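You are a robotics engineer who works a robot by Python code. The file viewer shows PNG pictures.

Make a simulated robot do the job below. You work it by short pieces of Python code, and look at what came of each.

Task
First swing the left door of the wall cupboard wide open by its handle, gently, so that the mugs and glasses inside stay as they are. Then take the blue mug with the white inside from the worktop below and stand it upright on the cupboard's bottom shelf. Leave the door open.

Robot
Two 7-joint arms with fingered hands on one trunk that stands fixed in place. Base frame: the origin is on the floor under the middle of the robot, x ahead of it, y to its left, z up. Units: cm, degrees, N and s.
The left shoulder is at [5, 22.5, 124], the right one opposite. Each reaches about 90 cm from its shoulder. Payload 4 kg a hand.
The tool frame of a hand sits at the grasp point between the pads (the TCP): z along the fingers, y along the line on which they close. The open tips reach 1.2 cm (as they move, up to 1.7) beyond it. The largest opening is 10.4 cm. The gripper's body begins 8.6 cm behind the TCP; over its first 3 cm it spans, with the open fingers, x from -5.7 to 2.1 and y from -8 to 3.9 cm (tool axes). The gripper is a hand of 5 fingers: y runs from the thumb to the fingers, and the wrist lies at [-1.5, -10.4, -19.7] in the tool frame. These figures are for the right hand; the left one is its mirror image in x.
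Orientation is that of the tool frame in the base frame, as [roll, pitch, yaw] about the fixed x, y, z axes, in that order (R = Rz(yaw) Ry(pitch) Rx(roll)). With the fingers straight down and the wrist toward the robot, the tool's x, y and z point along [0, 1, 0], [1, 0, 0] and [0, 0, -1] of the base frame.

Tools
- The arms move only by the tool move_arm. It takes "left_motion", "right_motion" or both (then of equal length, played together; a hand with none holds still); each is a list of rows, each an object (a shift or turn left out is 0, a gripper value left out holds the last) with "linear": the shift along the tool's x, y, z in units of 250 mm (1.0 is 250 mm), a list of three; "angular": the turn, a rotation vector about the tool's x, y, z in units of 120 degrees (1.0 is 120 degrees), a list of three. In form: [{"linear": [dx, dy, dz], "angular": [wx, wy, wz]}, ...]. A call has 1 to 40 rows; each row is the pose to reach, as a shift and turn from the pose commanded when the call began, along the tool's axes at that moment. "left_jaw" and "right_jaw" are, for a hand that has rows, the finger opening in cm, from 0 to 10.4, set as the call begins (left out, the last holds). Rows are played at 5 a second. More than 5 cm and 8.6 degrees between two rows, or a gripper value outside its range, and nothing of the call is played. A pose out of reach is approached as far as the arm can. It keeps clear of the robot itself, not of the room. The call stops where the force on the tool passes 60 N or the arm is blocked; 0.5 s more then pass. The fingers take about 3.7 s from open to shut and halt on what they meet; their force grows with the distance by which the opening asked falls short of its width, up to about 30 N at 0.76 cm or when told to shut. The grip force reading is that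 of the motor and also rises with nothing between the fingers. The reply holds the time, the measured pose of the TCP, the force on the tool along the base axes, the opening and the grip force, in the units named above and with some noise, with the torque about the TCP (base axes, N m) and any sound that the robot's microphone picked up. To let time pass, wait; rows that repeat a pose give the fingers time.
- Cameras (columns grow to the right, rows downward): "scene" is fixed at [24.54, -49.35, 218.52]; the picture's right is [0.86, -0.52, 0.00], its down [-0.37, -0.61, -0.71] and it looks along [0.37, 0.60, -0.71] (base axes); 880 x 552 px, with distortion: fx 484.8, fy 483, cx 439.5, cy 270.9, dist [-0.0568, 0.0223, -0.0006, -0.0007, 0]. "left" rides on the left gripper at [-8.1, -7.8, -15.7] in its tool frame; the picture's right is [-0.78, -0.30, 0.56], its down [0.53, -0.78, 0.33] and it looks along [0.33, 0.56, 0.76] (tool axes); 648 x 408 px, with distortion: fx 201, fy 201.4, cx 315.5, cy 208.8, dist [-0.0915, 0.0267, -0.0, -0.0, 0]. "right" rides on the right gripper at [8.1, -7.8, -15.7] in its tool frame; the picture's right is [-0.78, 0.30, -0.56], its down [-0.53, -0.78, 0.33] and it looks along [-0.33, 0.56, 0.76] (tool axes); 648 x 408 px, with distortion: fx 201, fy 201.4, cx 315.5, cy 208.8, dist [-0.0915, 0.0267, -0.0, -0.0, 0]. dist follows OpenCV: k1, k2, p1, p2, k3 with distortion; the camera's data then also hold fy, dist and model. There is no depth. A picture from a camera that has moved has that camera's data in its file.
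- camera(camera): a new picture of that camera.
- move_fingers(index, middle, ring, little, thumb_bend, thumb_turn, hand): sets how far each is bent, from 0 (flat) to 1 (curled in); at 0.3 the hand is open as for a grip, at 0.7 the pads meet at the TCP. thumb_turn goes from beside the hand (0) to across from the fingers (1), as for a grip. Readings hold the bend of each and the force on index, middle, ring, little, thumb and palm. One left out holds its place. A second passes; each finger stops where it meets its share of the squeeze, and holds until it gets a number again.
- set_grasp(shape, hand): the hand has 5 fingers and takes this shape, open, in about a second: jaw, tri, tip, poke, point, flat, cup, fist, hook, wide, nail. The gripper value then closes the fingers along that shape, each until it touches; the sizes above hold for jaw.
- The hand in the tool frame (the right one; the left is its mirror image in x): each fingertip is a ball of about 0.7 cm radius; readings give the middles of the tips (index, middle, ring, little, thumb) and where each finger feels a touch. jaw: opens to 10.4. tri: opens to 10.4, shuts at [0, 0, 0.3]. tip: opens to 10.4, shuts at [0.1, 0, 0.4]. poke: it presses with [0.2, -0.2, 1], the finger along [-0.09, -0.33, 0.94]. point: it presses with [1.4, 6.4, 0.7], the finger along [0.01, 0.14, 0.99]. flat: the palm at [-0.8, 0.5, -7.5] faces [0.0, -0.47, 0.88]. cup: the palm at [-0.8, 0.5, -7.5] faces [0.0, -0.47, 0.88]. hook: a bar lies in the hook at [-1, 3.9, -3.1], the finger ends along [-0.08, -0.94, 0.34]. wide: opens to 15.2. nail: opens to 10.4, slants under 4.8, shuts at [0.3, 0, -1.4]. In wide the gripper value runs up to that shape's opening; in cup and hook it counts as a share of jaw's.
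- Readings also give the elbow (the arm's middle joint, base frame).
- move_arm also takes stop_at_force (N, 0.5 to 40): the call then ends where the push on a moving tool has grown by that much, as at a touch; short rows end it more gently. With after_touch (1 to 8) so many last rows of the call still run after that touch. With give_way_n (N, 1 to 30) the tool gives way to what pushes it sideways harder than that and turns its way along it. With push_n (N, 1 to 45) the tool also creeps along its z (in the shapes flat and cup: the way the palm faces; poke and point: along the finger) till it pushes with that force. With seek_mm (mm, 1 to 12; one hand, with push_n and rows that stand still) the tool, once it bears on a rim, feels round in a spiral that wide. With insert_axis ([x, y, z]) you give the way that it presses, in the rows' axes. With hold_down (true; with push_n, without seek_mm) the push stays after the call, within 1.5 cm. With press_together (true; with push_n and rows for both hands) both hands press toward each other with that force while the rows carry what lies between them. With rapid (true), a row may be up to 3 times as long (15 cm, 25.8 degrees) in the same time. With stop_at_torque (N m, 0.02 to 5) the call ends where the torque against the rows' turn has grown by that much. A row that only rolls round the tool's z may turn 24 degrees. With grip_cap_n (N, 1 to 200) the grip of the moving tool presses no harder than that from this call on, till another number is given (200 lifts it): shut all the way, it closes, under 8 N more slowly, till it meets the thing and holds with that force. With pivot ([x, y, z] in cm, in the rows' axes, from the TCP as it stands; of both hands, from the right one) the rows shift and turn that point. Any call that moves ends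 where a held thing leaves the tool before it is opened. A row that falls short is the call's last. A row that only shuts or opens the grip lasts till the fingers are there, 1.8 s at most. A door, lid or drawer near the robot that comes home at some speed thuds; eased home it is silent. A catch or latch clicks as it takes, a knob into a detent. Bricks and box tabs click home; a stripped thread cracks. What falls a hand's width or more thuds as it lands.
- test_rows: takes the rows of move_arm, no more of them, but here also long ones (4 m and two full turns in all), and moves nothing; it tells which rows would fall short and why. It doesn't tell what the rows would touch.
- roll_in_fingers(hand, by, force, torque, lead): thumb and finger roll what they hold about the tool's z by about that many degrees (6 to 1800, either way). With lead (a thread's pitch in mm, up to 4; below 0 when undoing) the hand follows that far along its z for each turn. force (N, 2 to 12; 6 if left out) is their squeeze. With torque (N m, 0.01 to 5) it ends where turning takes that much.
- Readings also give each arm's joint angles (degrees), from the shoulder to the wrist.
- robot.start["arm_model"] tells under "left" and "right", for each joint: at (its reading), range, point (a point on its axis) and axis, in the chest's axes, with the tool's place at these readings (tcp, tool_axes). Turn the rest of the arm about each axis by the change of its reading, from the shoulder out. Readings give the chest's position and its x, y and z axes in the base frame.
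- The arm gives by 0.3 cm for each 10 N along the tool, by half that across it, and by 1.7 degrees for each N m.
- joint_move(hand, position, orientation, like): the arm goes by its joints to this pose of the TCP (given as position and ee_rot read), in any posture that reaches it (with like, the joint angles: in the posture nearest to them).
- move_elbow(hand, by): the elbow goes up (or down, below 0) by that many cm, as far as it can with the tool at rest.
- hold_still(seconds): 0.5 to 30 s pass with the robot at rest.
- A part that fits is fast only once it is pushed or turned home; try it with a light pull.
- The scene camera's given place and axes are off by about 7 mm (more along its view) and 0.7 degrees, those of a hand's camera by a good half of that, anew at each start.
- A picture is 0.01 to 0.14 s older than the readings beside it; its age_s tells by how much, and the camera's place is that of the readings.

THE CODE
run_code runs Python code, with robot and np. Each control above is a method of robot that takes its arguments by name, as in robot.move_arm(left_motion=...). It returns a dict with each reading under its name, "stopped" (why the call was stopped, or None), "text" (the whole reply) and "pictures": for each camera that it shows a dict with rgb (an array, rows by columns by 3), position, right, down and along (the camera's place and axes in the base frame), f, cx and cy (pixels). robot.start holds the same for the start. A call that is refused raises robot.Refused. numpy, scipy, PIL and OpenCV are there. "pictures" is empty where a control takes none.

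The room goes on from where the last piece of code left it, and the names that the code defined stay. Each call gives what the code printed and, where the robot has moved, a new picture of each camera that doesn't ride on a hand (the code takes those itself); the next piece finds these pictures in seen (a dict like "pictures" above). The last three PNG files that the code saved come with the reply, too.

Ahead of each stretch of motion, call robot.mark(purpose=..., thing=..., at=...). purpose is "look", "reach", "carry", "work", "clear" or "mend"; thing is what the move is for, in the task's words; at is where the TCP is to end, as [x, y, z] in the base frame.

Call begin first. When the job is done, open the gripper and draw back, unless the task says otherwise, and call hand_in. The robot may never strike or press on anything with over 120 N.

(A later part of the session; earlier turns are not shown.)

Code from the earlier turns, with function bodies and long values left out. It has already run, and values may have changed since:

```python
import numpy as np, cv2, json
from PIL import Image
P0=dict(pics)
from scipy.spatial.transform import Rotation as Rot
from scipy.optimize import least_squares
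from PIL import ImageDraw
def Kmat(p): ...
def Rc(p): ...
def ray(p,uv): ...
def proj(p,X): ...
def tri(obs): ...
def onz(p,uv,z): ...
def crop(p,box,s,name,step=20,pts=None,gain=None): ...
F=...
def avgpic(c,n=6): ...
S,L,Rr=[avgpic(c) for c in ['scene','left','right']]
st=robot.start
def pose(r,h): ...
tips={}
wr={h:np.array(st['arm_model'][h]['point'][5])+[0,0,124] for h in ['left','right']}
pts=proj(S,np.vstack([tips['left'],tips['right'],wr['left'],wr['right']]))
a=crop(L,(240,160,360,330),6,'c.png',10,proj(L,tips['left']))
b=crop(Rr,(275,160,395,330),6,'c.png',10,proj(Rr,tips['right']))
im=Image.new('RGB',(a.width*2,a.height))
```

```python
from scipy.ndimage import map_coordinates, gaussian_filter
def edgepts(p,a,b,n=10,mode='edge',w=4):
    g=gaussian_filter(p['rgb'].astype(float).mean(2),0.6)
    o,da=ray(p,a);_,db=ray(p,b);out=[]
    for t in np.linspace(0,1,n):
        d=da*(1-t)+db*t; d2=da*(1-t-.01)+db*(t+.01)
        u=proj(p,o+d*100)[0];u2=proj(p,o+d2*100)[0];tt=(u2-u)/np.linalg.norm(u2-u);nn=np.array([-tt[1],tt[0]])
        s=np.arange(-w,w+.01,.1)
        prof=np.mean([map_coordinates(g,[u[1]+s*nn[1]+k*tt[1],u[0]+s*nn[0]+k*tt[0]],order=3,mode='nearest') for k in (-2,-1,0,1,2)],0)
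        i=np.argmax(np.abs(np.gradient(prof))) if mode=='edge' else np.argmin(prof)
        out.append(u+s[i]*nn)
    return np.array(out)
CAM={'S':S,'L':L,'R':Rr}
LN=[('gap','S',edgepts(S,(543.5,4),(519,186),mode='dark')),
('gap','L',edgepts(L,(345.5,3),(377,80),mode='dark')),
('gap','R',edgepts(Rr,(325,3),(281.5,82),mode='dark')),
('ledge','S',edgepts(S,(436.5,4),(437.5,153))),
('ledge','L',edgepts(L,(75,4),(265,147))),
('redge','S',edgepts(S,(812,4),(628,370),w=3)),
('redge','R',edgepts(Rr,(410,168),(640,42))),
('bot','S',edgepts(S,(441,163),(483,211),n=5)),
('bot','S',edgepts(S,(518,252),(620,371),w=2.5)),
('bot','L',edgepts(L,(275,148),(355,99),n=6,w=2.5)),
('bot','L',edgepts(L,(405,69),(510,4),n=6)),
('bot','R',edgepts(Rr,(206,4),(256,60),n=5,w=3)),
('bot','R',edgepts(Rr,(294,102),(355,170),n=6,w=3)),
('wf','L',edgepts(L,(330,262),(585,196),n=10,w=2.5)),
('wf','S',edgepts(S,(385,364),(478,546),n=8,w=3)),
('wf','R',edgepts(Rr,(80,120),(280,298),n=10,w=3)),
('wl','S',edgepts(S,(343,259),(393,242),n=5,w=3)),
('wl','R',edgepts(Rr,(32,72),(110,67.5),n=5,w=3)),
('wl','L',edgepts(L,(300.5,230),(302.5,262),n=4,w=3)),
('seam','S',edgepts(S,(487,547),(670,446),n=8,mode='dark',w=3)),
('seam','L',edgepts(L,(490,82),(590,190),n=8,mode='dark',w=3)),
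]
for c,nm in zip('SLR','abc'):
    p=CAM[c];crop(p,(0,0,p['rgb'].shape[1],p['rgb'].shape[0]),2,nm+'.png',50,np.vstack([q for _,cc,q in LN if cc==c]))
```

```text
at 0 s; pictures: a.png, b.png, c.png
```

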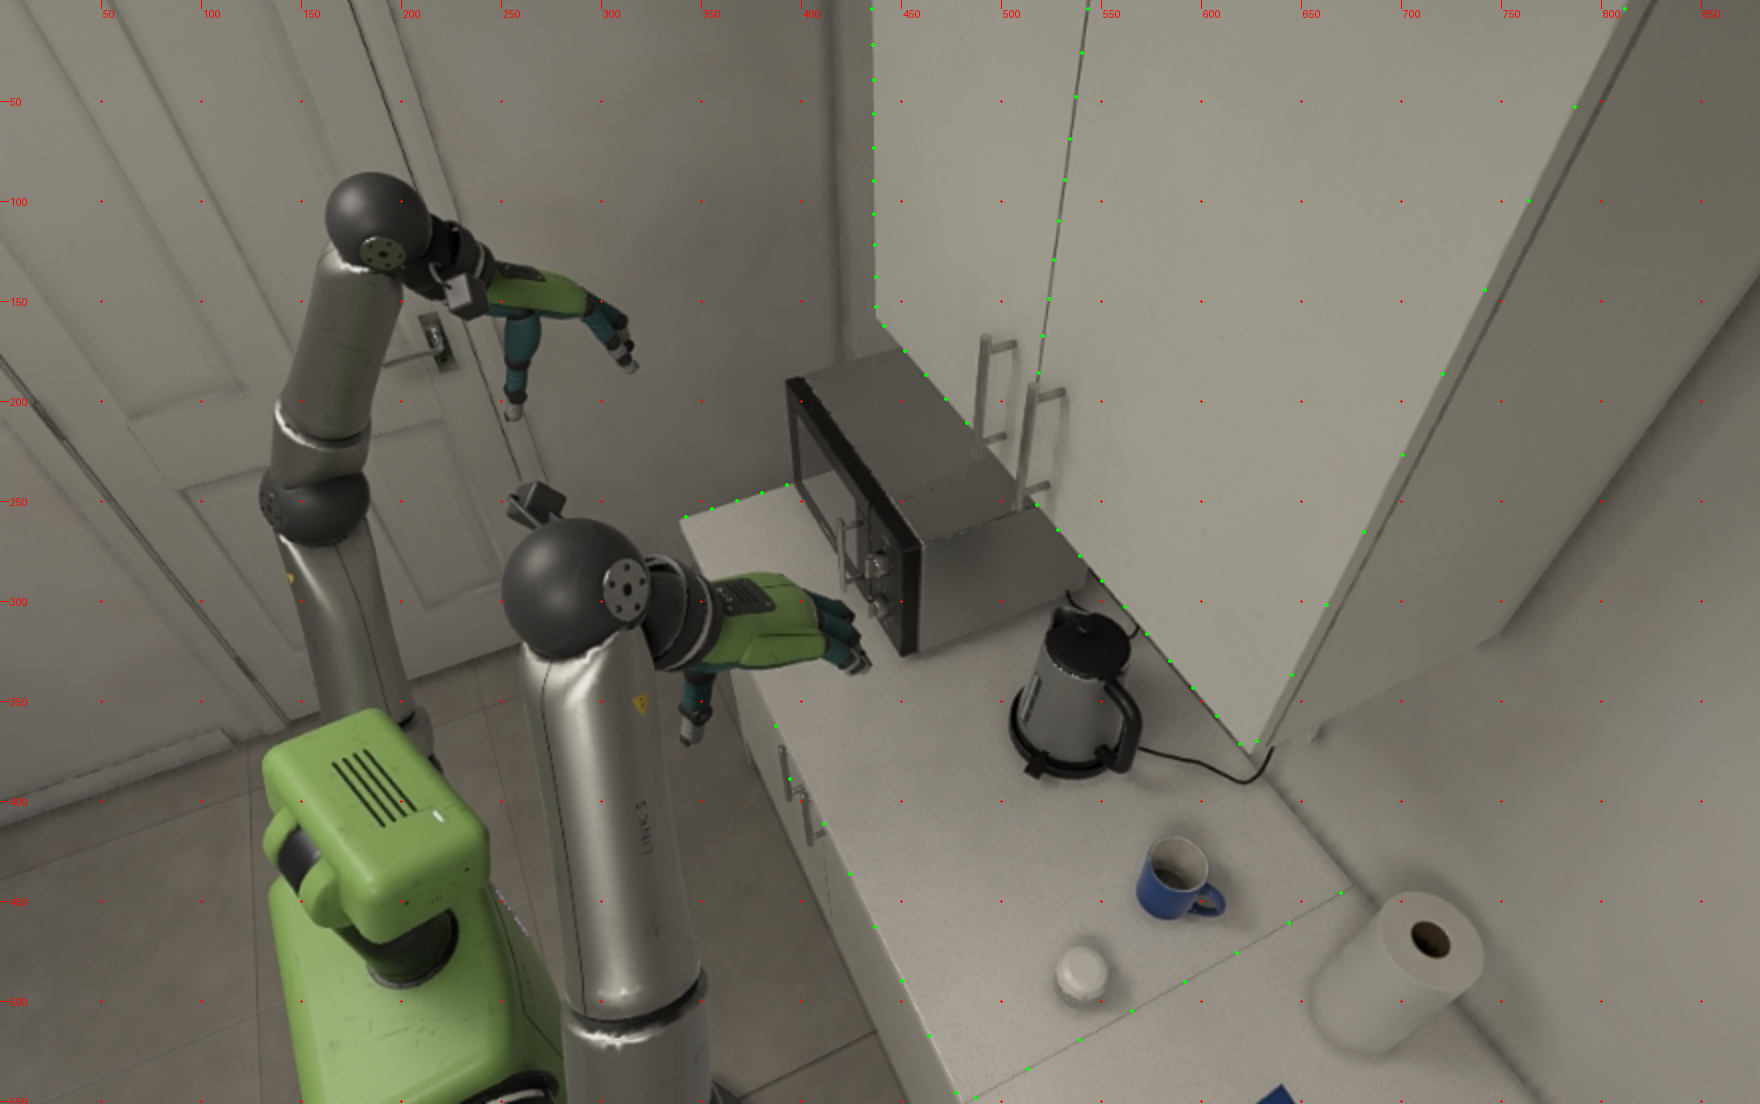

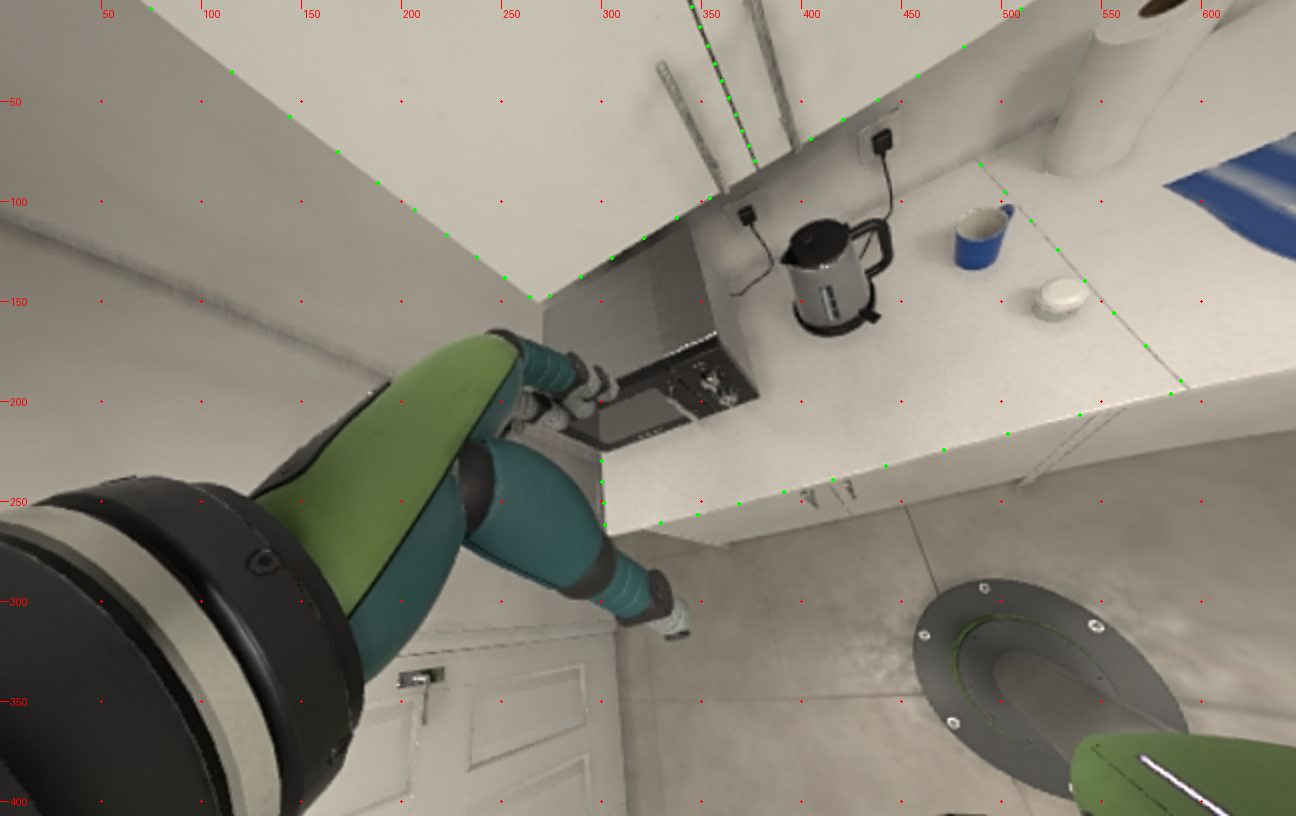

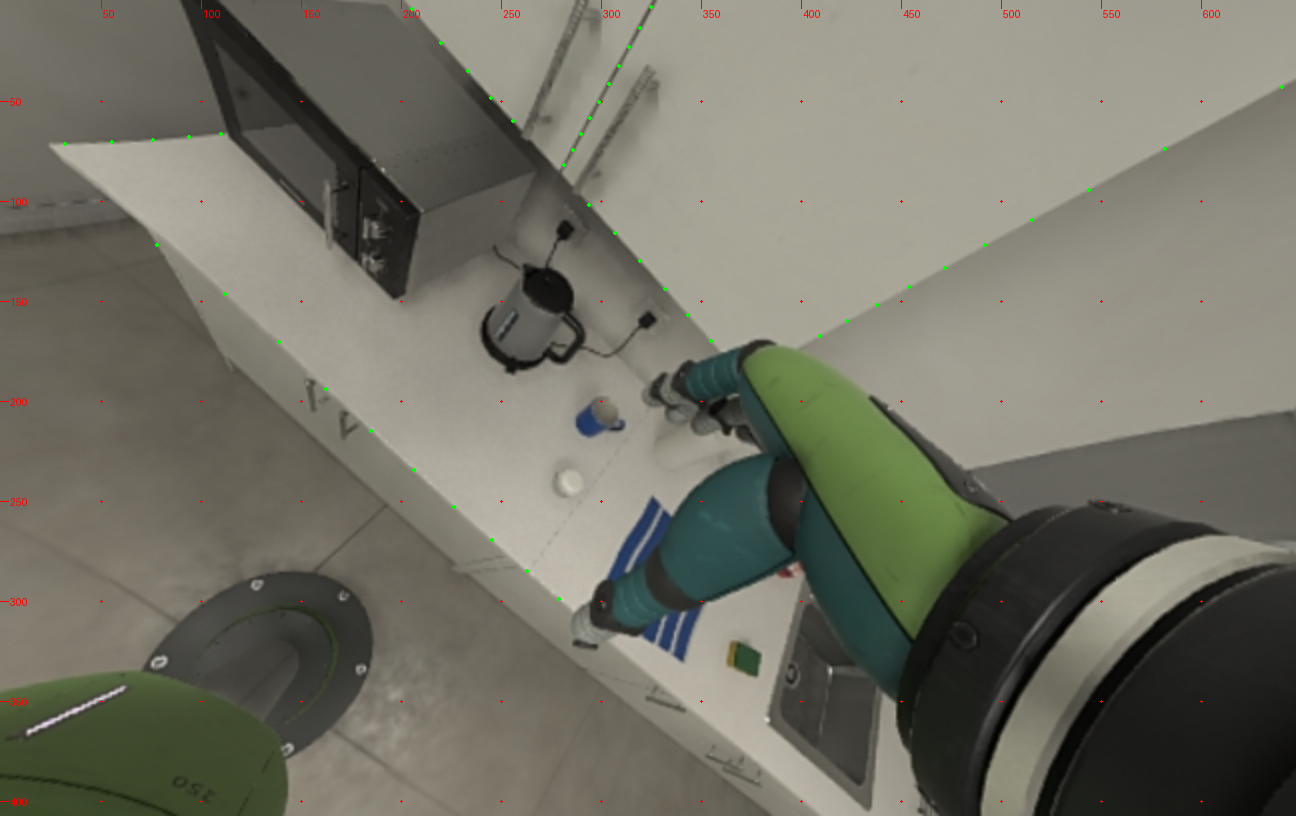

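```python
def corr(p,c):
    q=dict(p);R=Rc(p); U,_,Vt=np.linalg.svd(R);R=U@Vt
    R2=R@Rot.from_rotvec(np.radians(c[3:])).as_matrix()
    q['position']=np.array(p['position'])+R@c[:3];q['right'],q['down'],q['along']=R2.T;return q
for uv in [(492,293.5),(461.5,317),(476.5,361),(547.5,312.5)]: print(onz(L,uv,2))
for uv in [(128.5,292),(171.5,297.5),(180,334),(143.5,374.5),(79,330.5)]: print(onz(Rr,uv,2))
KN=[('S',wr['left'],(188.7,110),1),('S',wr['right'],(286.7,294),1),('S',tips['left'][4],(256.5,206),1),('S',tips['left'][0],(315,183),1),('S',tips['right'][4],(345.5,366.5),1),('S',tips['right'][3],(430.5,332),1.5),
('L',tips['left'][0],(303.5,195.5),1.5),('L',tips['left'][1],(292,203.5),1.5),('L',tips['left'][2],(276.5,209),1.5),('L',tips['left'][4],(336,307.5),2),
('R',tips['right'][0],(326,197),1.5),('R',tips['right'][1],(337.5,206),1.5),('R',tips['right'][2],(351,211.5),1.5),('R',tips['right'][4],(294,310),2)]
FP={'Lh_top':[('S',(492.6,168)),('L',(329.8,31))],
'Lh_bot':[('S',(488,228.5)),('L',(362.3,95.5)),('R',(262,68))],
'Rh_top':[('S',(516.2,192.5)),('R',(325.2,34))],
'Rh_bot':[('S',(508.2,254)),('L',(397.8,75)),('R',(287.5,95.5))],
'Lpost_top':[('S',(507,171.7)),('R',(297.5,6.5))],
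'Lpost_bot':[('S',(502,217.5)),('R',(273.7,59))],
'Rpost_top':[('S',(531,195.5)),('R',(327,42))],
'Rpost_bot':[('S',(523.5,242)),('R',(298,86.3))],
'mw_bot':[('S',(451,328)),('L',(379.5,198.5)),('R',(197.5,149))],
'mug_top':[('S',(588.7,431.3)),('L',(490.5,111.3)),('R',(302,205))],
'white':[('S',(541.5,483)),('L',(532.5,143.7)),('R',(286,240))],
'towel':[('S',(641,542)),('L',(581.5,92.5)),('R',(326,247.3))],
}
names=list(FP)
gn=['th','ud','vg','vl','vr','zb','uf','zw','vwl','vs']
g0=[-6.5,80,22,62,-18,142,48,90,88,-20]
def kf(th):
    t=np.radians(th);return np.array([np.cos(t),np.sin(t),0]),np.array([-np.sin(t),np.cos(t),0]),np.array([0,0,1.])
def lines(g):
    U,V,Z=kf(g['th'])
    return {'gap':(U*g['ud']+V*g['vg'],Z),'ledge':(U*g['ud']+V*g['vl'],Z),'redge':(U*g['ud']+V*g['vr'],Z),'bot':(U*g['ud']+Z*g['zb'],V),'wf':(U*g['uf']+Z*g['zw'],V),'wl':(V*g['vwl']+Z*g['zw'],U),'seam':(V*g['vs']+Z*g['zw'],U)}
LNc=[(n,c,np.array([Rc(CAM[c]).T@ray(CAM[c],uv)[1] for uv in q])) for n,c,q in LN]
def res(x,verbose=False):
    cs={c:corr(CAM[c],x[6*i:6*i+6]) for i,c in enumerate('SLR')}
    g=dict(zip(gn,x[18:28]));P=dict(zip(names,x[28:].reshape(-1,3)))
    r=[x[:3]/[.5,.5,.8],x[3:6]/.5,x[6:9]/.3,x[9:12]/.3,x[12:15]/.3,x[15:18]/.3]
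    for c,X,uv,s in KN:
        r.append((proj(cs[c],X)[0]-uv)/s)
        if verbose: print('kn',c,r[-1]*s)
    for n in names:
        for c,uv in FP[n]:
            r.append((proj(cs[c],P[n])[0]-uv)/.7)
            if verbose: print(n,c,r[-1]*.7)
    ls=lines(g)
    for n,c,D in LNc:
        o,d=ls[n];N=np.cross(o-cs[c]['position'],d);N/=np.linalg.norm(N)
        r.append((D@Rc(cs[c]).T)@N*cs[c]['f']/(.5 if n!='wf' else 1.))
        if verbose: print(n,c,r[-1]*.5)
    return np.concatenate(r)
x0=np.concatenate([np.zeros(18),g0]+[tri([(CAM[c],uv) for c,uv in FP[n]])[0] for n in names])
sol=least_squares(res,x0,loss='soft_l1');x=sol.x
res(x,True)
print(x[:18].reshape(3,6));G=dict(zip(gn,x[18:28]));print(G)
U,V,Z=kf(G['th']);KM=np.array([U,V,Z])
PT=dict(zip(names,x[28:].reshape(-1,3)))
for n in names: print(n,PT[n],KM@PT[n])
cov=np.linalg.inv(sol.jac.T@sol.jac);print(np.sqrt(np.diag(cov)))
CC={'scene':x[:6],'left':x[6:12],'right':x[12:18]}
```

```text
[24.48 -2.19  2.  ]
[14.58 20.9   2.  ]
[-10.39  23.45   2.  ]
[  9.73 -22.15   2.  ]
[14.47 18.23  2.  ]
[24.46 -4.4   2.  ]
[  9.57 -24.33   2.  ]
[-15.22 -21.79   2.  ]
[-10.23  21.38   2.  ]
kn S [-0.06  0.25]
kn S [0.01 0.58]
kn S [0.39 0.18]
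kn S [-0.36  0.21]
kn S [ 0.33 -0.43]
kn S [-0.13  0.57]
kn L [-1.26 -0.15]
kn L [-0.   -0.39]
kn L [1.45 0.25]
kn L [-1.15  0.13]
kn R [-0.17 -0.18]
kn R [-0.13 -1.11]
kn R [-0.56  0.21]
kn R [0.05 0.44]
Lh_top S [-0.    0.02]
Lh_top L [-0.02 -0.01]
Lh_bot S [-0.18  0.02]
Lh_bot L [-0.19  0.1 ]
Lh_bot R [0.36 0.1 ]
Rh_top S [-0.05 -0.18]
Rh_top R [0.01 0.15]
Rh_bot S [ 0.15 -0.35]
Rh_bot L [ 0.21 -0.  ]
Rh_bot R [-0.3   0.15]
Lpost_top S [-0.17 -0.56]
Lpost_top R [0.04 0.4 ]
Lpost_bot S [-0.02 -0.12]
Lpost_bot R [0.   0.11]
Rpost_top S [-0.01 -0.05]
Rpost_top R [0.   0.04]
Rpost_bot S [-0.   -0.06]
Rpost_bot R [-0.    0.07]
mw_bot S [0.03 0.04]
mw_bot L [-0.12 -0.81]
mw_bot R [-0.54  0.28]
mug_top S [-0.06 -0.08]
mug_top L [-0.15  0.21]
mug_top R [0.75 0.29]
white S [-0.28  0.22]
white L [-0.08  0.12]
white R [ 0.96 -0.5 ]
towel S [-0.05  0.04]
towel L [-0.1  -0.17]
towel R [-0.07  0.16]
gap S [ 0.07 -0.02 -0.01 -0.01  0.09  0.    0.01  0.2  -0.08  0.22]
gap L [-0.03 -0.06 -0.11 -0.08 -0.06 -0.03 -0.08 -0.06 -0.03 -0.01]
gap R [ 0.07 -0.02 -0.04  0.01 -0.02  0.04  0.02  0.07  0.05  0.03]
ledge S [-0.39 -0.06  0.01 -0.01 -0.12 -0.24 -0.26 -0.09  0.18  0.16]
ledge L [ 0.13  0.08  0.06  0.01  0.11  0.04 -0.04  0.04  0.03  0.  ]
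redge S [ 0.04 -0.07  0.05  0.01 -0.02 -0.06 -0.01 -0.12  0.1  -0.01]
redge R [-0.03 -0.19 -0.09  0.08  0.07 -0.09  0.02  0.11  0.11  0.11]
bot S [0.19 0.11 0.13 0.04 0.06]
bot S [ 0.01 -0.05 -0.   -0.06 -0.01 -0.06 -0.02 -0.06 -0.11 -0.07]
bot L [ 0.1   0.01 -0.07 -0.07 -0.06  0.12]
bot L [-0.1   0.06  0.07  0.02  0.03  0.04]
bot R [ 0.1  -0.    0.05 -0.12 -0.05]
bot R [-0.07 -0.01 -0.04 -0.07  0.09  0.05]
wf L [-0.03 -0.08 -0.08  0.07 -0.05 -0.03  0.11  0.02  0.01 -0.01]
wf S [-0.14 -2.77 -0.07  0.24  0.18  0.22  0.22  0.14]
wf R [-1.23  0.02  0.19 -0.02 -0.01  0.02 -0.04  0.02 -0.1  -0.1 ]
wl S [-0.01  0.12 -0.03 -0.09 -0.04]
wl R [0.25 0.21 0.19 0.13 0.2 ]
wl L [ 0.07 -0.38 -0.05 -0.5 ]
seam S [-0.03 -0.12 -0.04 -0.13  0.02  0.02  0.09  0.09]
seam L [ 0.06 -0.1  -0.05  0.04  0.08  0.04  0.08  0.09]
[[-0.02  0.08 -0.33 -0.97 -0.42 -0.17]
 [ 0.28  0.27  0.22  0.07  0.43 -0.14]
 [-0.17 -0.28  0.34  0.11 -0.31  0.32]]
{'th': np.float64(-5.13758540883114), 'ud': np.float64(78.87939183624061), 'vg': np.float64(19.748601610181304), 'vl': np.float64(59.171007580100984), 'vr': np.float64(-19.83084261439797), 'zb': np.float64(142.44420919130923), 'uf': np.float64(49.92115186476089), 'zw': np.float64(91.64689864012036), 'vwl': np.float64(84.80891077014675), 'vs': np.float64(-24.41791433047489)}
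Lh_top [ 76.86  17.43 161.57] [ 74.99  24.24 161.57]
Lh_bot [ 77.13  17.56 144.76] [ 75.25  24.4  144.76]
Rh_top [ 75.97   8.25 161.59] [ 74.93  15.02 161.59]
Rh_bot [ 76.24   8.38 144.72] [ 75.18  15.17 144.72]
Lpost_top [ 80.69  17.36 159.49] [ 78.81  24.52 159.49]
Lpost_bot [ 80.84  17.4  146.64] [ 78.96  24.57 146.64]
Rpost_top [ 79.8    8.03 159.5 ] [ 78.76  15.14 159.5 ]
Rpost_bot [ 80.     8.2  146.58] [ 78.94  15.33 146.58]
mw_bot [75.84 30.27 93.23] [72.83 36.94 93.23]
mug_top [ 85.4  -21.35 101.18] [ 86.97 -13.62 101.18]
white [ 67.73 -24.76  98.07] [ 69.68 -18.6   98.07]
towel [ 81.7  -47.06  91.56] [ 85.58 -39.55  91.56]
[0.16 0.14 0.26 0.1  0.1  0.11 0.11 0.11 0.17 0.17 0.15 0.12 0.1  0.11 0.14 0.17 0.14 0.14 0.15 0.22 0.21 0.37 0.17 0.26 0.2  0.59 0.64 0.25 0.29 0.19 0.22
 0.33 0.21 0.31 0.33 0.21 0.24 0.3  0.18 0.3  0.41 0.3  0.28 0.45 0.34 0.42 0.36 0.23 0.26 0.41 0.27 0.39 0.5  0.51 1.03 0.4  0.23 0.63 0.31 0.22 0.61 0.39
 0.3  0.66]
at 0 s; pictures: none, as the robot has not moved
```

```python
from scipy.spatial.transform import Slerp
def K2B(k): return KM.T@np.array(k,float)
def B2K(b): return KM@np.array(b,float)
def Rz(a): return Rot.from_euler('z',a,degrees=True).as_matrix()
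def side(h,yaw,pitch=0):
    # fingers along kitchen heading yaw, pitched down, index finger on top
    z=np.array([np.cos(np.radians(pitch)),0,-np.sin(np.radians(pitch))]);y=np.array([0,1. if h=='left' else -1.,0])
    return KM.T@Rz(yaw)@np.array([np.cross(y,z),y,z]).T
AM=st['arm_model']
def fk(h,q):
    m=AM[h];R=np.eye(3);t=np.zeros(3);pts=[]
    for i in range(7):
        a=np.array(m['axis'][i]);a/=np.linalg.norm(a);c=np.array(m['point'][i])
        pts.append(R@c+t+[0,0,124])
        Ri=Rot.from_rotvec(a*np.radians(q[i]-m['at'][i])).as_matrix()
        t=t+R@(c-Ri@c);R=R@Ri
    return R@np.array(m['tcp'])+t+[0,0,124],R@np.array(m['tool_axes']).T,np.array(pts)
CMD={h:pose(st,h) for h in ['left','right']}
def rows(h,poses):
    p0,R0=CMD[h]
    return [{'linear':(R0.T@(p-p0)/25).tolist(),'angular':(np.degrees(Rot.from_matrix(R0.T@R).as_rotvec())/120).tolist()} for p,R in poses]
def steps(h,poses):
    a=[CMD[h]]+list(poses)
    return max(np.linalg.norm(a[i+1][0]-a[i][0]) for i in range(len(poses))),max(np.degrees(Rot.from_matrix(a[i][1].T@a[i+1][1]).magnitude()) for i in range(len(poses)))
def ease(n,a=.25):
    t=(np.arange(n)+.5)/n;v=np.minimum(1,np.minimum(t,1-t)/a);s=np.cumsum(v);return s/s[-1]
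def bez(P,s):
    P=[np.array(p,float) for p in P]
    while len(P)>1:P=[P[i]*(1-s)+P[i+1]*s for i in range(len(P)-1)]
    return P[0]
def path(a,b,n,via=(),r0=0,r1=1):
    sl=Slerp([0,1],Rot.from_matrix([a[1],b[1]]))
    return [(bez([a[0],*via,b[0]],s),sl(float(np.clip((s-r0)/(r1-r0),0,1))).as_matrix()) for s in ease(n)]
def show(r,hs=('left','right')):
    print('stopped:',r['stopped'],'clock',r['clock'])
    for h in hs:
        p,R=pose(r,h)
        print(h,'K',B2K(p),'err',p-CMD[h][0],'rot err',np.degrees(Rot.from_matrix(R@CMD[h][1].T).as_rotvec()))
        for k in ['wrist_force','wrist_torque','width','gripper_force','finger forces','bend','fingertips','joint angles','elbow']: print('  ',k,r[h+'_'+k])
    for k in r:
        if k not in st: print(k,r[k])
def go(left=None,right=None,**kw):
    global last
    a={}
    if left: a['left_motion']=rows('left',left)
    if right: a['right_motion']=rows('right',right)
    r=robot.move_arm(**a,**kw);last=r
    for h,ps in (('left',left),('right',right)):
        if ps: CMD[h]=ps[-1] if not r['stopped'] else pose(r,h)
    show(r,[h for h,ps in (('left',left),('right',right)) if ps]);return r
def pic(c,n=4): return corr(avgpic(c,n),CC[c])
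Sc,Lc,Rcc=corr(S,CC['scene']),corr(L,CC['left']),corr(Rr,CC['right'])
BAR=np.array([75.1,24.4,154.2]);HINGE=np.array([79.8,58.8,154.2])
DEEP=0.7
def yaw_of(a): return 12-0.62*a
def doorpose(a,back=0):
    b=HINGE+Rz(-a)@(BAR-HINGE);R=side('left',yaw_of(a))
    return K2B(b)+R[:,2]*(DEEP-back),R
pre=doorpose(0,6)
pa=path(CMD['left'],pre,22,via=[pre[0]-pre[1][:,2]*12])
print(steps('left',pa))
tp=pa+[doorpose(a) for a in range(0,111,10)]
print(robot.test_rows(left_motion=rows('left',tp))['text'])
for a in range(0,111,10):
    p,R=doorpose(a);w=p+R@[1.5,-10.4,-19.7];print(a,p,np.linalg.norm(w-[5,22.5,124]))
for p,R in pa:
    w=p+R@[1.5,-10.4,-19.7];print(p,w,np.linalg.norm(w-[5,22.5,124]))
```

```text
(np.float64(2.9921435446386324), np.float64(7.16829994358612))
left hand would fall short: row 34 (row 34: the arm is stretched; short by 4.3 cm and 4.0 degrees; no clear posture reaches the last pose from here; it does with the tool turned by [0.0, 0.0, 30.0] degrees about the base axes)
left fingertips at the last pose, as now bent (base frame): [[61.1, 72.3, 154.7], [61.3, 72.2, 153.0], [61.2, 72.6, 151.3], [60.0, 74.2, 149.8], [50.8, 66.8, 154.2]]
0 [ 77.68  17.66 154.2 ] 63.9204709088523
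10 [ 71.92  19.45 154.2 ] 57.03072650334032
20 [ 66.57  22.2  154.2 ] 50.77471643710953
30 [ 61.79  25.85 154.2 ] 45.64780267345316
40 [ 57.71  30.27 154.2 ] 42.25911413472041
50 [ 54.47  35.32 154.2 ] 41.1760525036557
60 [ 52.16  40.87 154.2 ] 42.638269269828015
70 [ 50.85  46.72 154.2 ] 46.40085713513569
80 [ 50.58  52.71 154.2 ] 51.905599408800256
90 [ 51.36  58.65 154.2 ] 58.56133398309655
100 [ 53.17  64.36 154.2 ] 65.88860512395705
110 [ 55.94  69.67 154.2 ] 73.53540477056919
[ 37.12  27.6  164.09] [ 26.44  27.45 183.69] 63.61901561495627
[ 37.87  27.2  163.77] [ 26.75  27.17 183.13] 63.17333395766301
[ 39.11  26.55 163.24] [ 27.27  26.69 182.17] 62.425949385578775
[ 40.82  25.69 162.52] [ 28.   26.  180.8] 61.37485151200719
[ 42.96  24.63 161.64] [ 28.92  25.07 179.  ] 60.028165338391915
[ 45.51  23.43 160.64] [ 30.06  23.85 176.75] 58.41773680194585
[ 47.98  22.33 159.7 ] [ 31.24  22.56 174.47] 56.88612903956654
[ 50.37  21.33 158.84] [ 32.47  21.2  172.18] 55.47941872812932
[ 52.68  20.43 158.05] [ 33.77  19.77 169.91] 54.246079653628094
[ 54.9   19.63 157.34] [ 35.15  18.27 167.67] 53.234760000790054
[ 57.05  18.92 156.7 ] [ 36.64  16.73 165.48] 52.491428800293974
[ 59.12  18.32 156.13] [ 38.24  15.16 163.38] 52.05607902262723
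[ 61.1   17.82 155.64] [ 39.95  13.56 161.39] 51.959398027587724
[ 63.01  17.42 155.22] [ 41.79  11.96 159.53] 52.219987591478564
[ 64.83  17.11 154.87] [ 43.75  10.38 157.82] 52.8427234480412
[ 66.58  16.91 154.59] [ 45.83   8.83 156.28] 53.818630388678045
[ 68.24  16.81 154.39] [ 48.03   7.33 154.94] 55.12627480441891
[ 69.54  16.8  154.28] [ 49.91   6.17 154.  ] 56.42124634212505
[ 70.52  16.84 154.22] [ 51.41   5.31 153.37] 57.55437514758352
[ 71.19  16.89 154.2 ] [ 52.51   4.72 152.98] 58.42478163846944
[ 71.59  16.93 154.2 ] [ 53.18   4.38 152.77] 58.969528413433515
[ 71.72  16.94 154.2 ] [ 53.41   4.26 152.7 ] 59.15466762491678
at 0 s; pictures: scene
```

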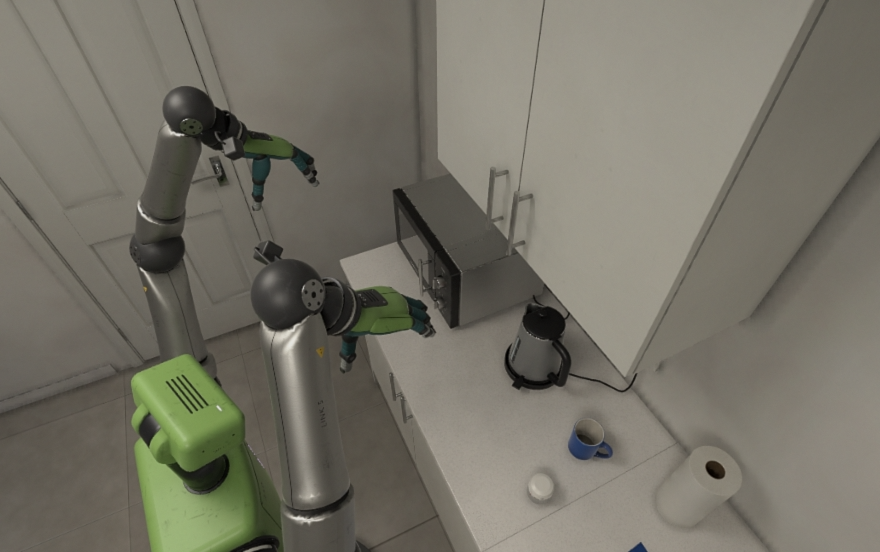

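```python
robot.mark(purpose='reach',thing='handle of the left cupboard door',at=doorpose(0)[0].round(1).tolist())
r=go(left=pa,left_jaw=5.0)
L1=pic('left');S1=pic('scene');R1=pic('right')
hp=[K2B([75.1,24.4,z]) for z in (144.7,150,154.2,158,161.6)]+[K2B([75.1,15.15,z]) for z in (144.7,161.6)]+[K2B([78.9,v,z]) for z in (146.6,159.5) for v in (24.4,15.15)]+[K2B([78.9,v,142.4]) for v in (19.75,59.2,-19.8)]
crop(L1,(120,40,520,340),4,'a.png',20,proj(L1,hp))
crop(S1,(340,130,560,300),6,'b.png',20,proj(S1,hp))
```

```text
stopped: None clock 4.9
left K [ 69.88  23.37 154.08] err [-0.03  0.08 -0.12] rot err [-0.03  0.2  -0.26]
   wrist_force [0.2, 0.2, 0.3]
   wrist_torque [-0.01, -0.01, -0.03]
   width 4.97
   gripper_force 0.1
   finger forces [0.1, 0.0, 0.0, 0.0, 0.1, 0.0]
   bend [0.51, 0.51, 0.5, 0.51, 0.51, 1.0]
   fingertips [[-0.64, 3.15, 0.4], [1.05, 3.17, 0.47], [2.63, 3.32, 0.02], [4.17, 3.38, -1.25], [0.01, -3.2, 0.32]]
   joint angles [130.6, 12.8, -107.8, 66.7, 38.3, -94.5, 170.3]
   elbow [31.46, 28.35, 145.91]
left joints allow a turn about the tool's z of [360.0, -80.0]
at 5 s; pictures: scene, a.png, b.png
```

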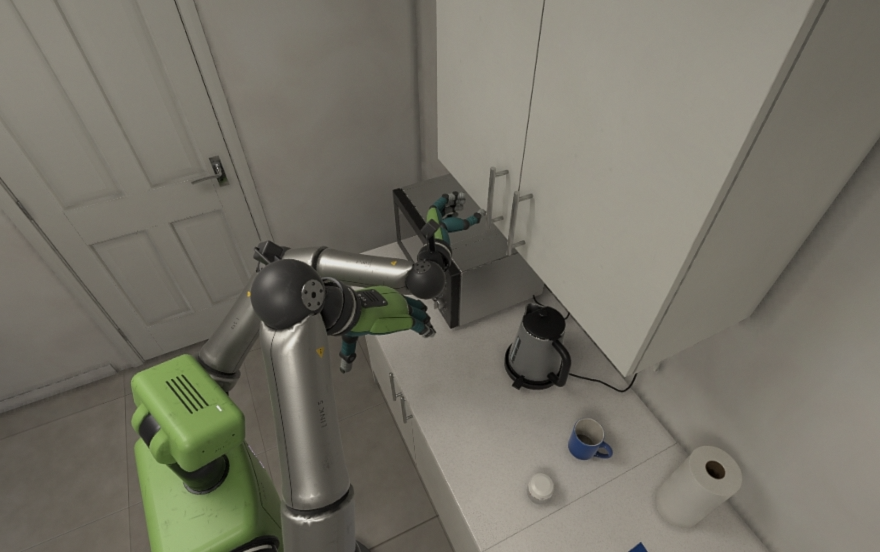

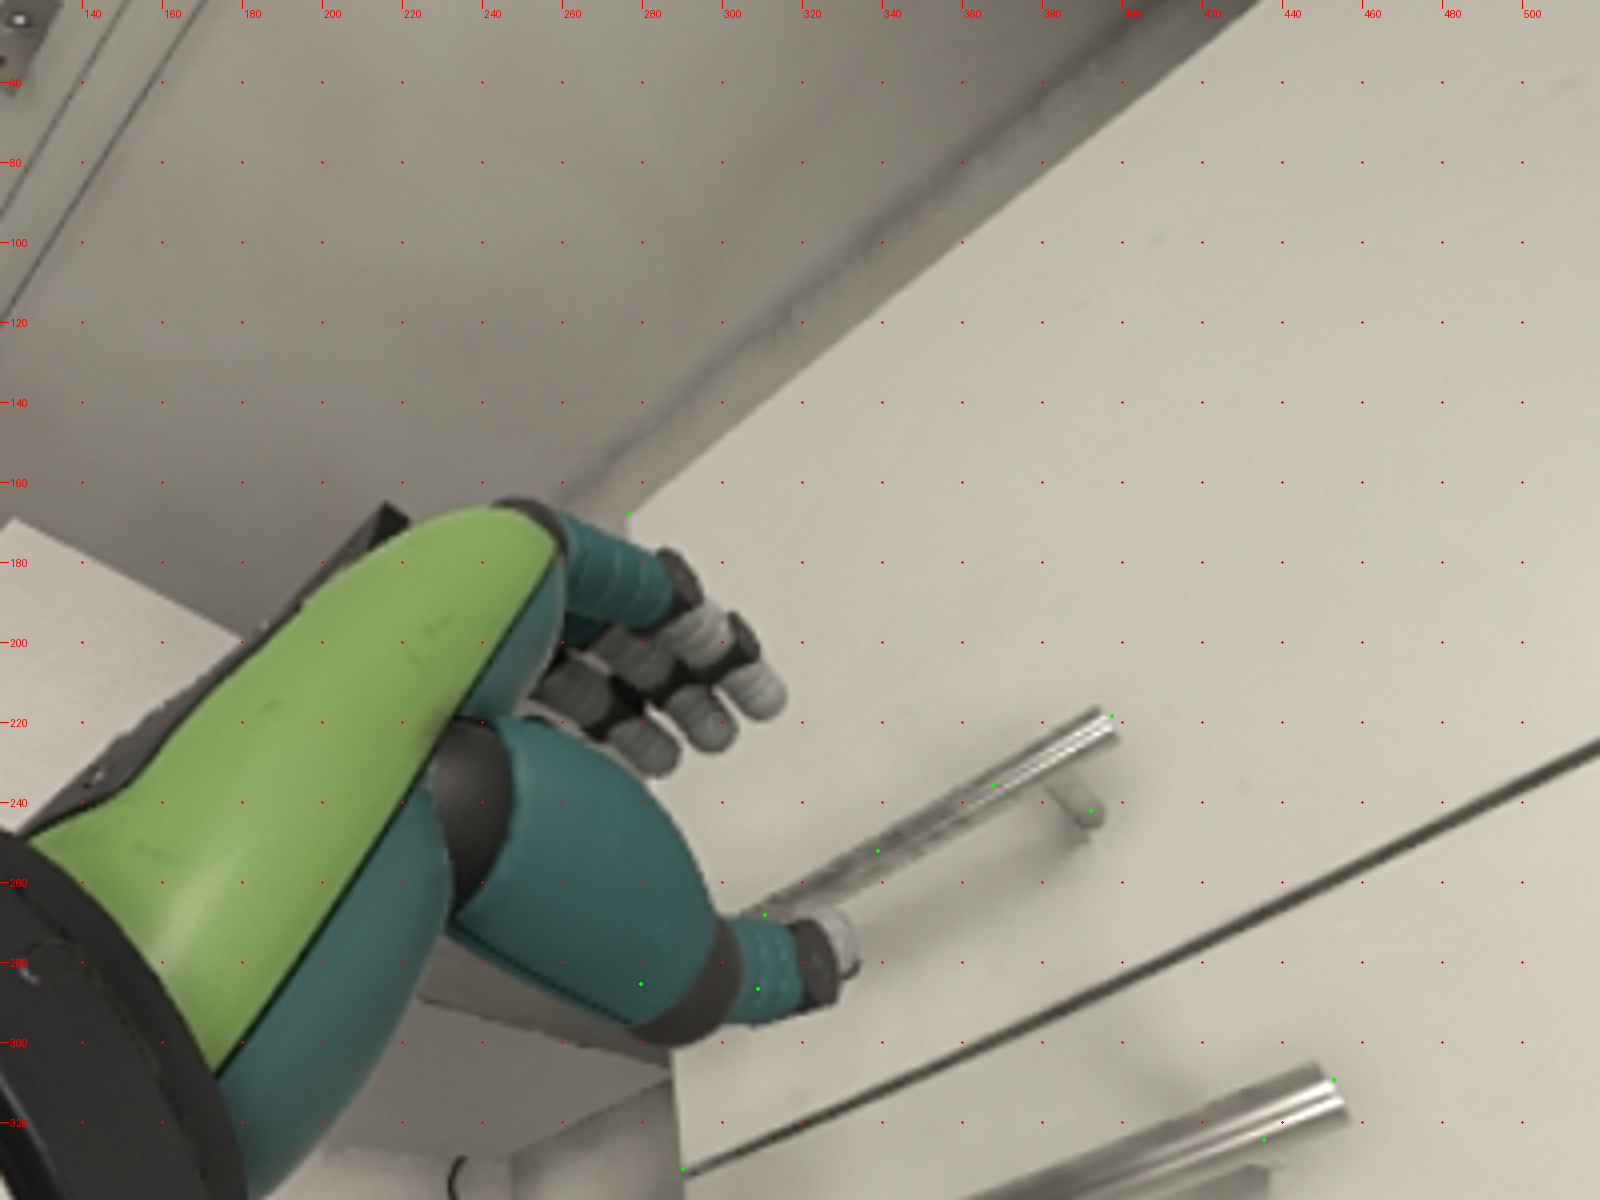

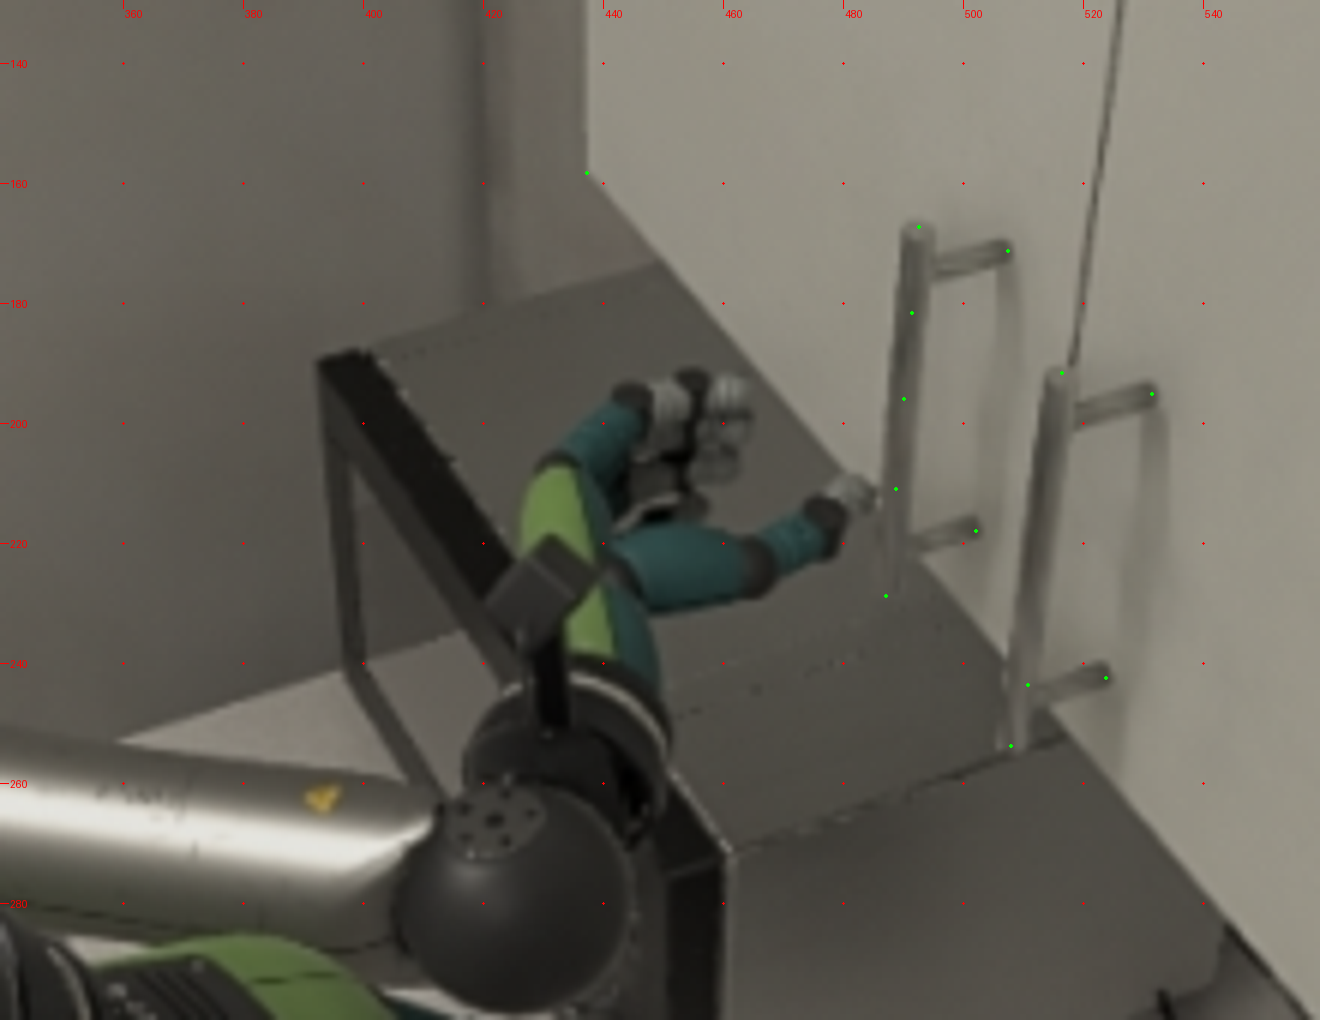

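```python
for o in ([(Sc,(492.6,168)),(Lc,(329.8,31)),(L1,(396.3,220.6))],[(Sc,(516.2,192.5)),(Rcc,(325.2,34)),(L1,(452.3,312.5))],[(Sc,(507,171.7)),(L1,(393,243.5))],[(Lc,(378.7,84.5)),(Rcc,(279.5,85.7)),(L1,(290.3,333))]):
    X,e=tri(o);print(B2K(X),e)
o,d=ray(L1,(339,253));o=B2K(o);d=B2K(d)
for u in (74.8,75,75.2):print(o+d*(u-o[0])/d[0])
p,R=pose(last,'left');print(proj(S1,p+np.array(last['left_fingertips'])@R.T))
print(robot.test_rows(left_motion=rows('left',[doorpose(a) for a in range(0,101,5)]))['text'])
```

```text
[ 75.07  24.27 161.47] [array([0.2, 0.2]), array([0. , 0.4]), array([ 0.6, -0.6])]
[ 74.97  15.03 161.52] [array([0.1, 0. ]), array([-0.1,  0.5]), array([ 0.6, -1.1])]
[ 78.65  24.13 159.58] [array([0.2, 0.2]), array([ 0.1, -0.5])]
[ 78.9   19.71 142.41] [array([ 0.2, -0. ]), array([0.2, 0.3]), array([ 0., -1.])]
[ 74.8   24.13 154.29]
[ 75.    24.26 154.2 ]
[ 75.2   24.39 154.12]
[[463.37 195.37]
 [463.29 201.42]
 [461.04 207.54]
 [456.21 215.04]
 [482.21 212.65]]
every row is in reach
left fingertips at the last pose, as now bent (base frame): [[56.0, 66.0, 154.7], [56.0, 66.0, 153.0], [55.8, 66.3, 151.4], [55.2, 67.4, 149.9], [50.7, 62.4, 154.1]]
at 5 s; pictures: scene
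```

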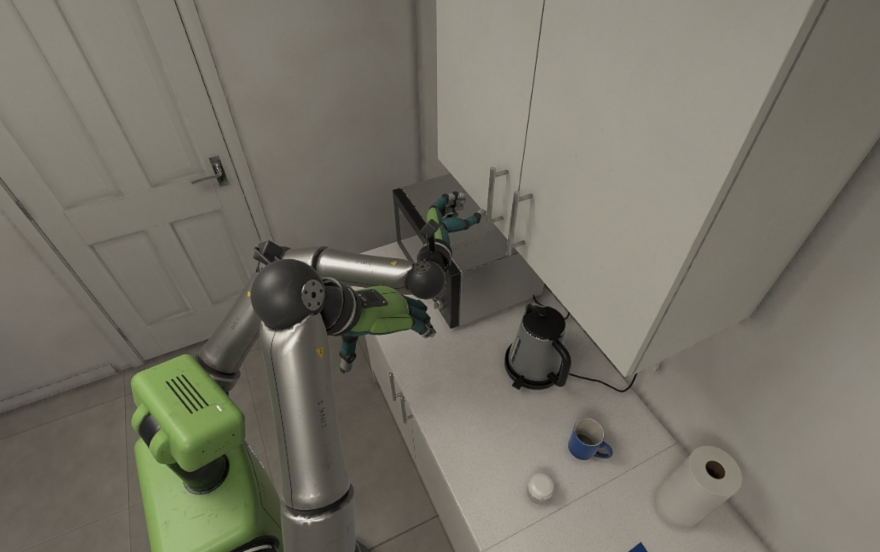

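```python
BAR=np.array([75.05,24.2,154.2]);DEEP=0.5
r=go(left=path(CMD['left'],doorpose(0),6),left_jaw=3.6)
if not r['stopped'] and np.linalg.norm(r['left_wrist_force'])<4:
    r=go(left=[CMD['left']],left_jaw=0,grip_cap_n=22)
L2=pic('left');S2=pic('scene')
crop(L2,(220,150,440,330),6,'a.png',20)
crop(S2,(420,150,550,260),9,'b.png',20)
```

```text
stopped: None clock 6.6
left K [ 75.61  24.22 154.26] err [ 0.06 -0.09  0.06] rot err [ 0.08  0.19 -0.26]
   wrist_force [0.8, 0.3, -0.6]
   wrist_torque [0.02, -0.03, 0.01]
   width 3.41
   gripper_force 0.1
   finger forces [0.0, 0.0, 0.0, 0.1, 0.0, 0.0]
   bend [0.56, 0.56, 0.56, 0.56, 0.57, 1.0]
   fingertips [[-0.6, 2.49, 0.4], [1.06, 2.49, 0.42], [2.64, 2.51, 0.03], [4.13, 2.81, -1.18], [0.04, -2.6, 0.34]]
   joint angles [122.5, 6.8, -101.1, 48.2, 30.1, -86.3, 163.4]
   elbow [34.59, 24.61, 142.27]
left joints allow a turn about the tool's z of [150.0, -40.0]
stopped: None clock 8.5
left K [ 75.68  24.7  154.13] err [ 0.18  0.38 -0.07] rot err [0.06 0.4  0.04]
   wrist_force [3.4, 4.2, -0.2]
   wrist_torque [0.06, 0.23, -0.01]
   width 0.25
   gripper_force 21.8
   finger forces [16.3, 4.3, 2.6, 6.7, 21.1, 0.0]
   bend [0.69, 0.71, 0.7, 0.71, 0.67, 1.0]
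   fingertips [[-1.33, 0.43, 0.5], [0.9, 0.61, 0.3], [2.68, 0.77, 0.01], [4.26, 0.47, -1.25], [-0.18, -1.08, 0.18]]
   joint angles [122.4, 7.0, -101.2, 48.1, 30.1, -86.2, 163.3]
   elbow [34.7, 24.72, 142.27]
left_mean force [0.52, 1.51, 0.06]
left_touch [[-1.38, 0.31, -0.2], [1.03, 0.16, -0.04], [2.7, 0.33, -0.16], [4.49, 0.34, -0.83], [-0.08, -0.76, -0.3]]
right_mean force [-0.07, 0.02, -0.18]
left joints allow a turn about the tool's z of [150.0, -40.0]
at 8 s; pictures: scene, a.png, b.png
```

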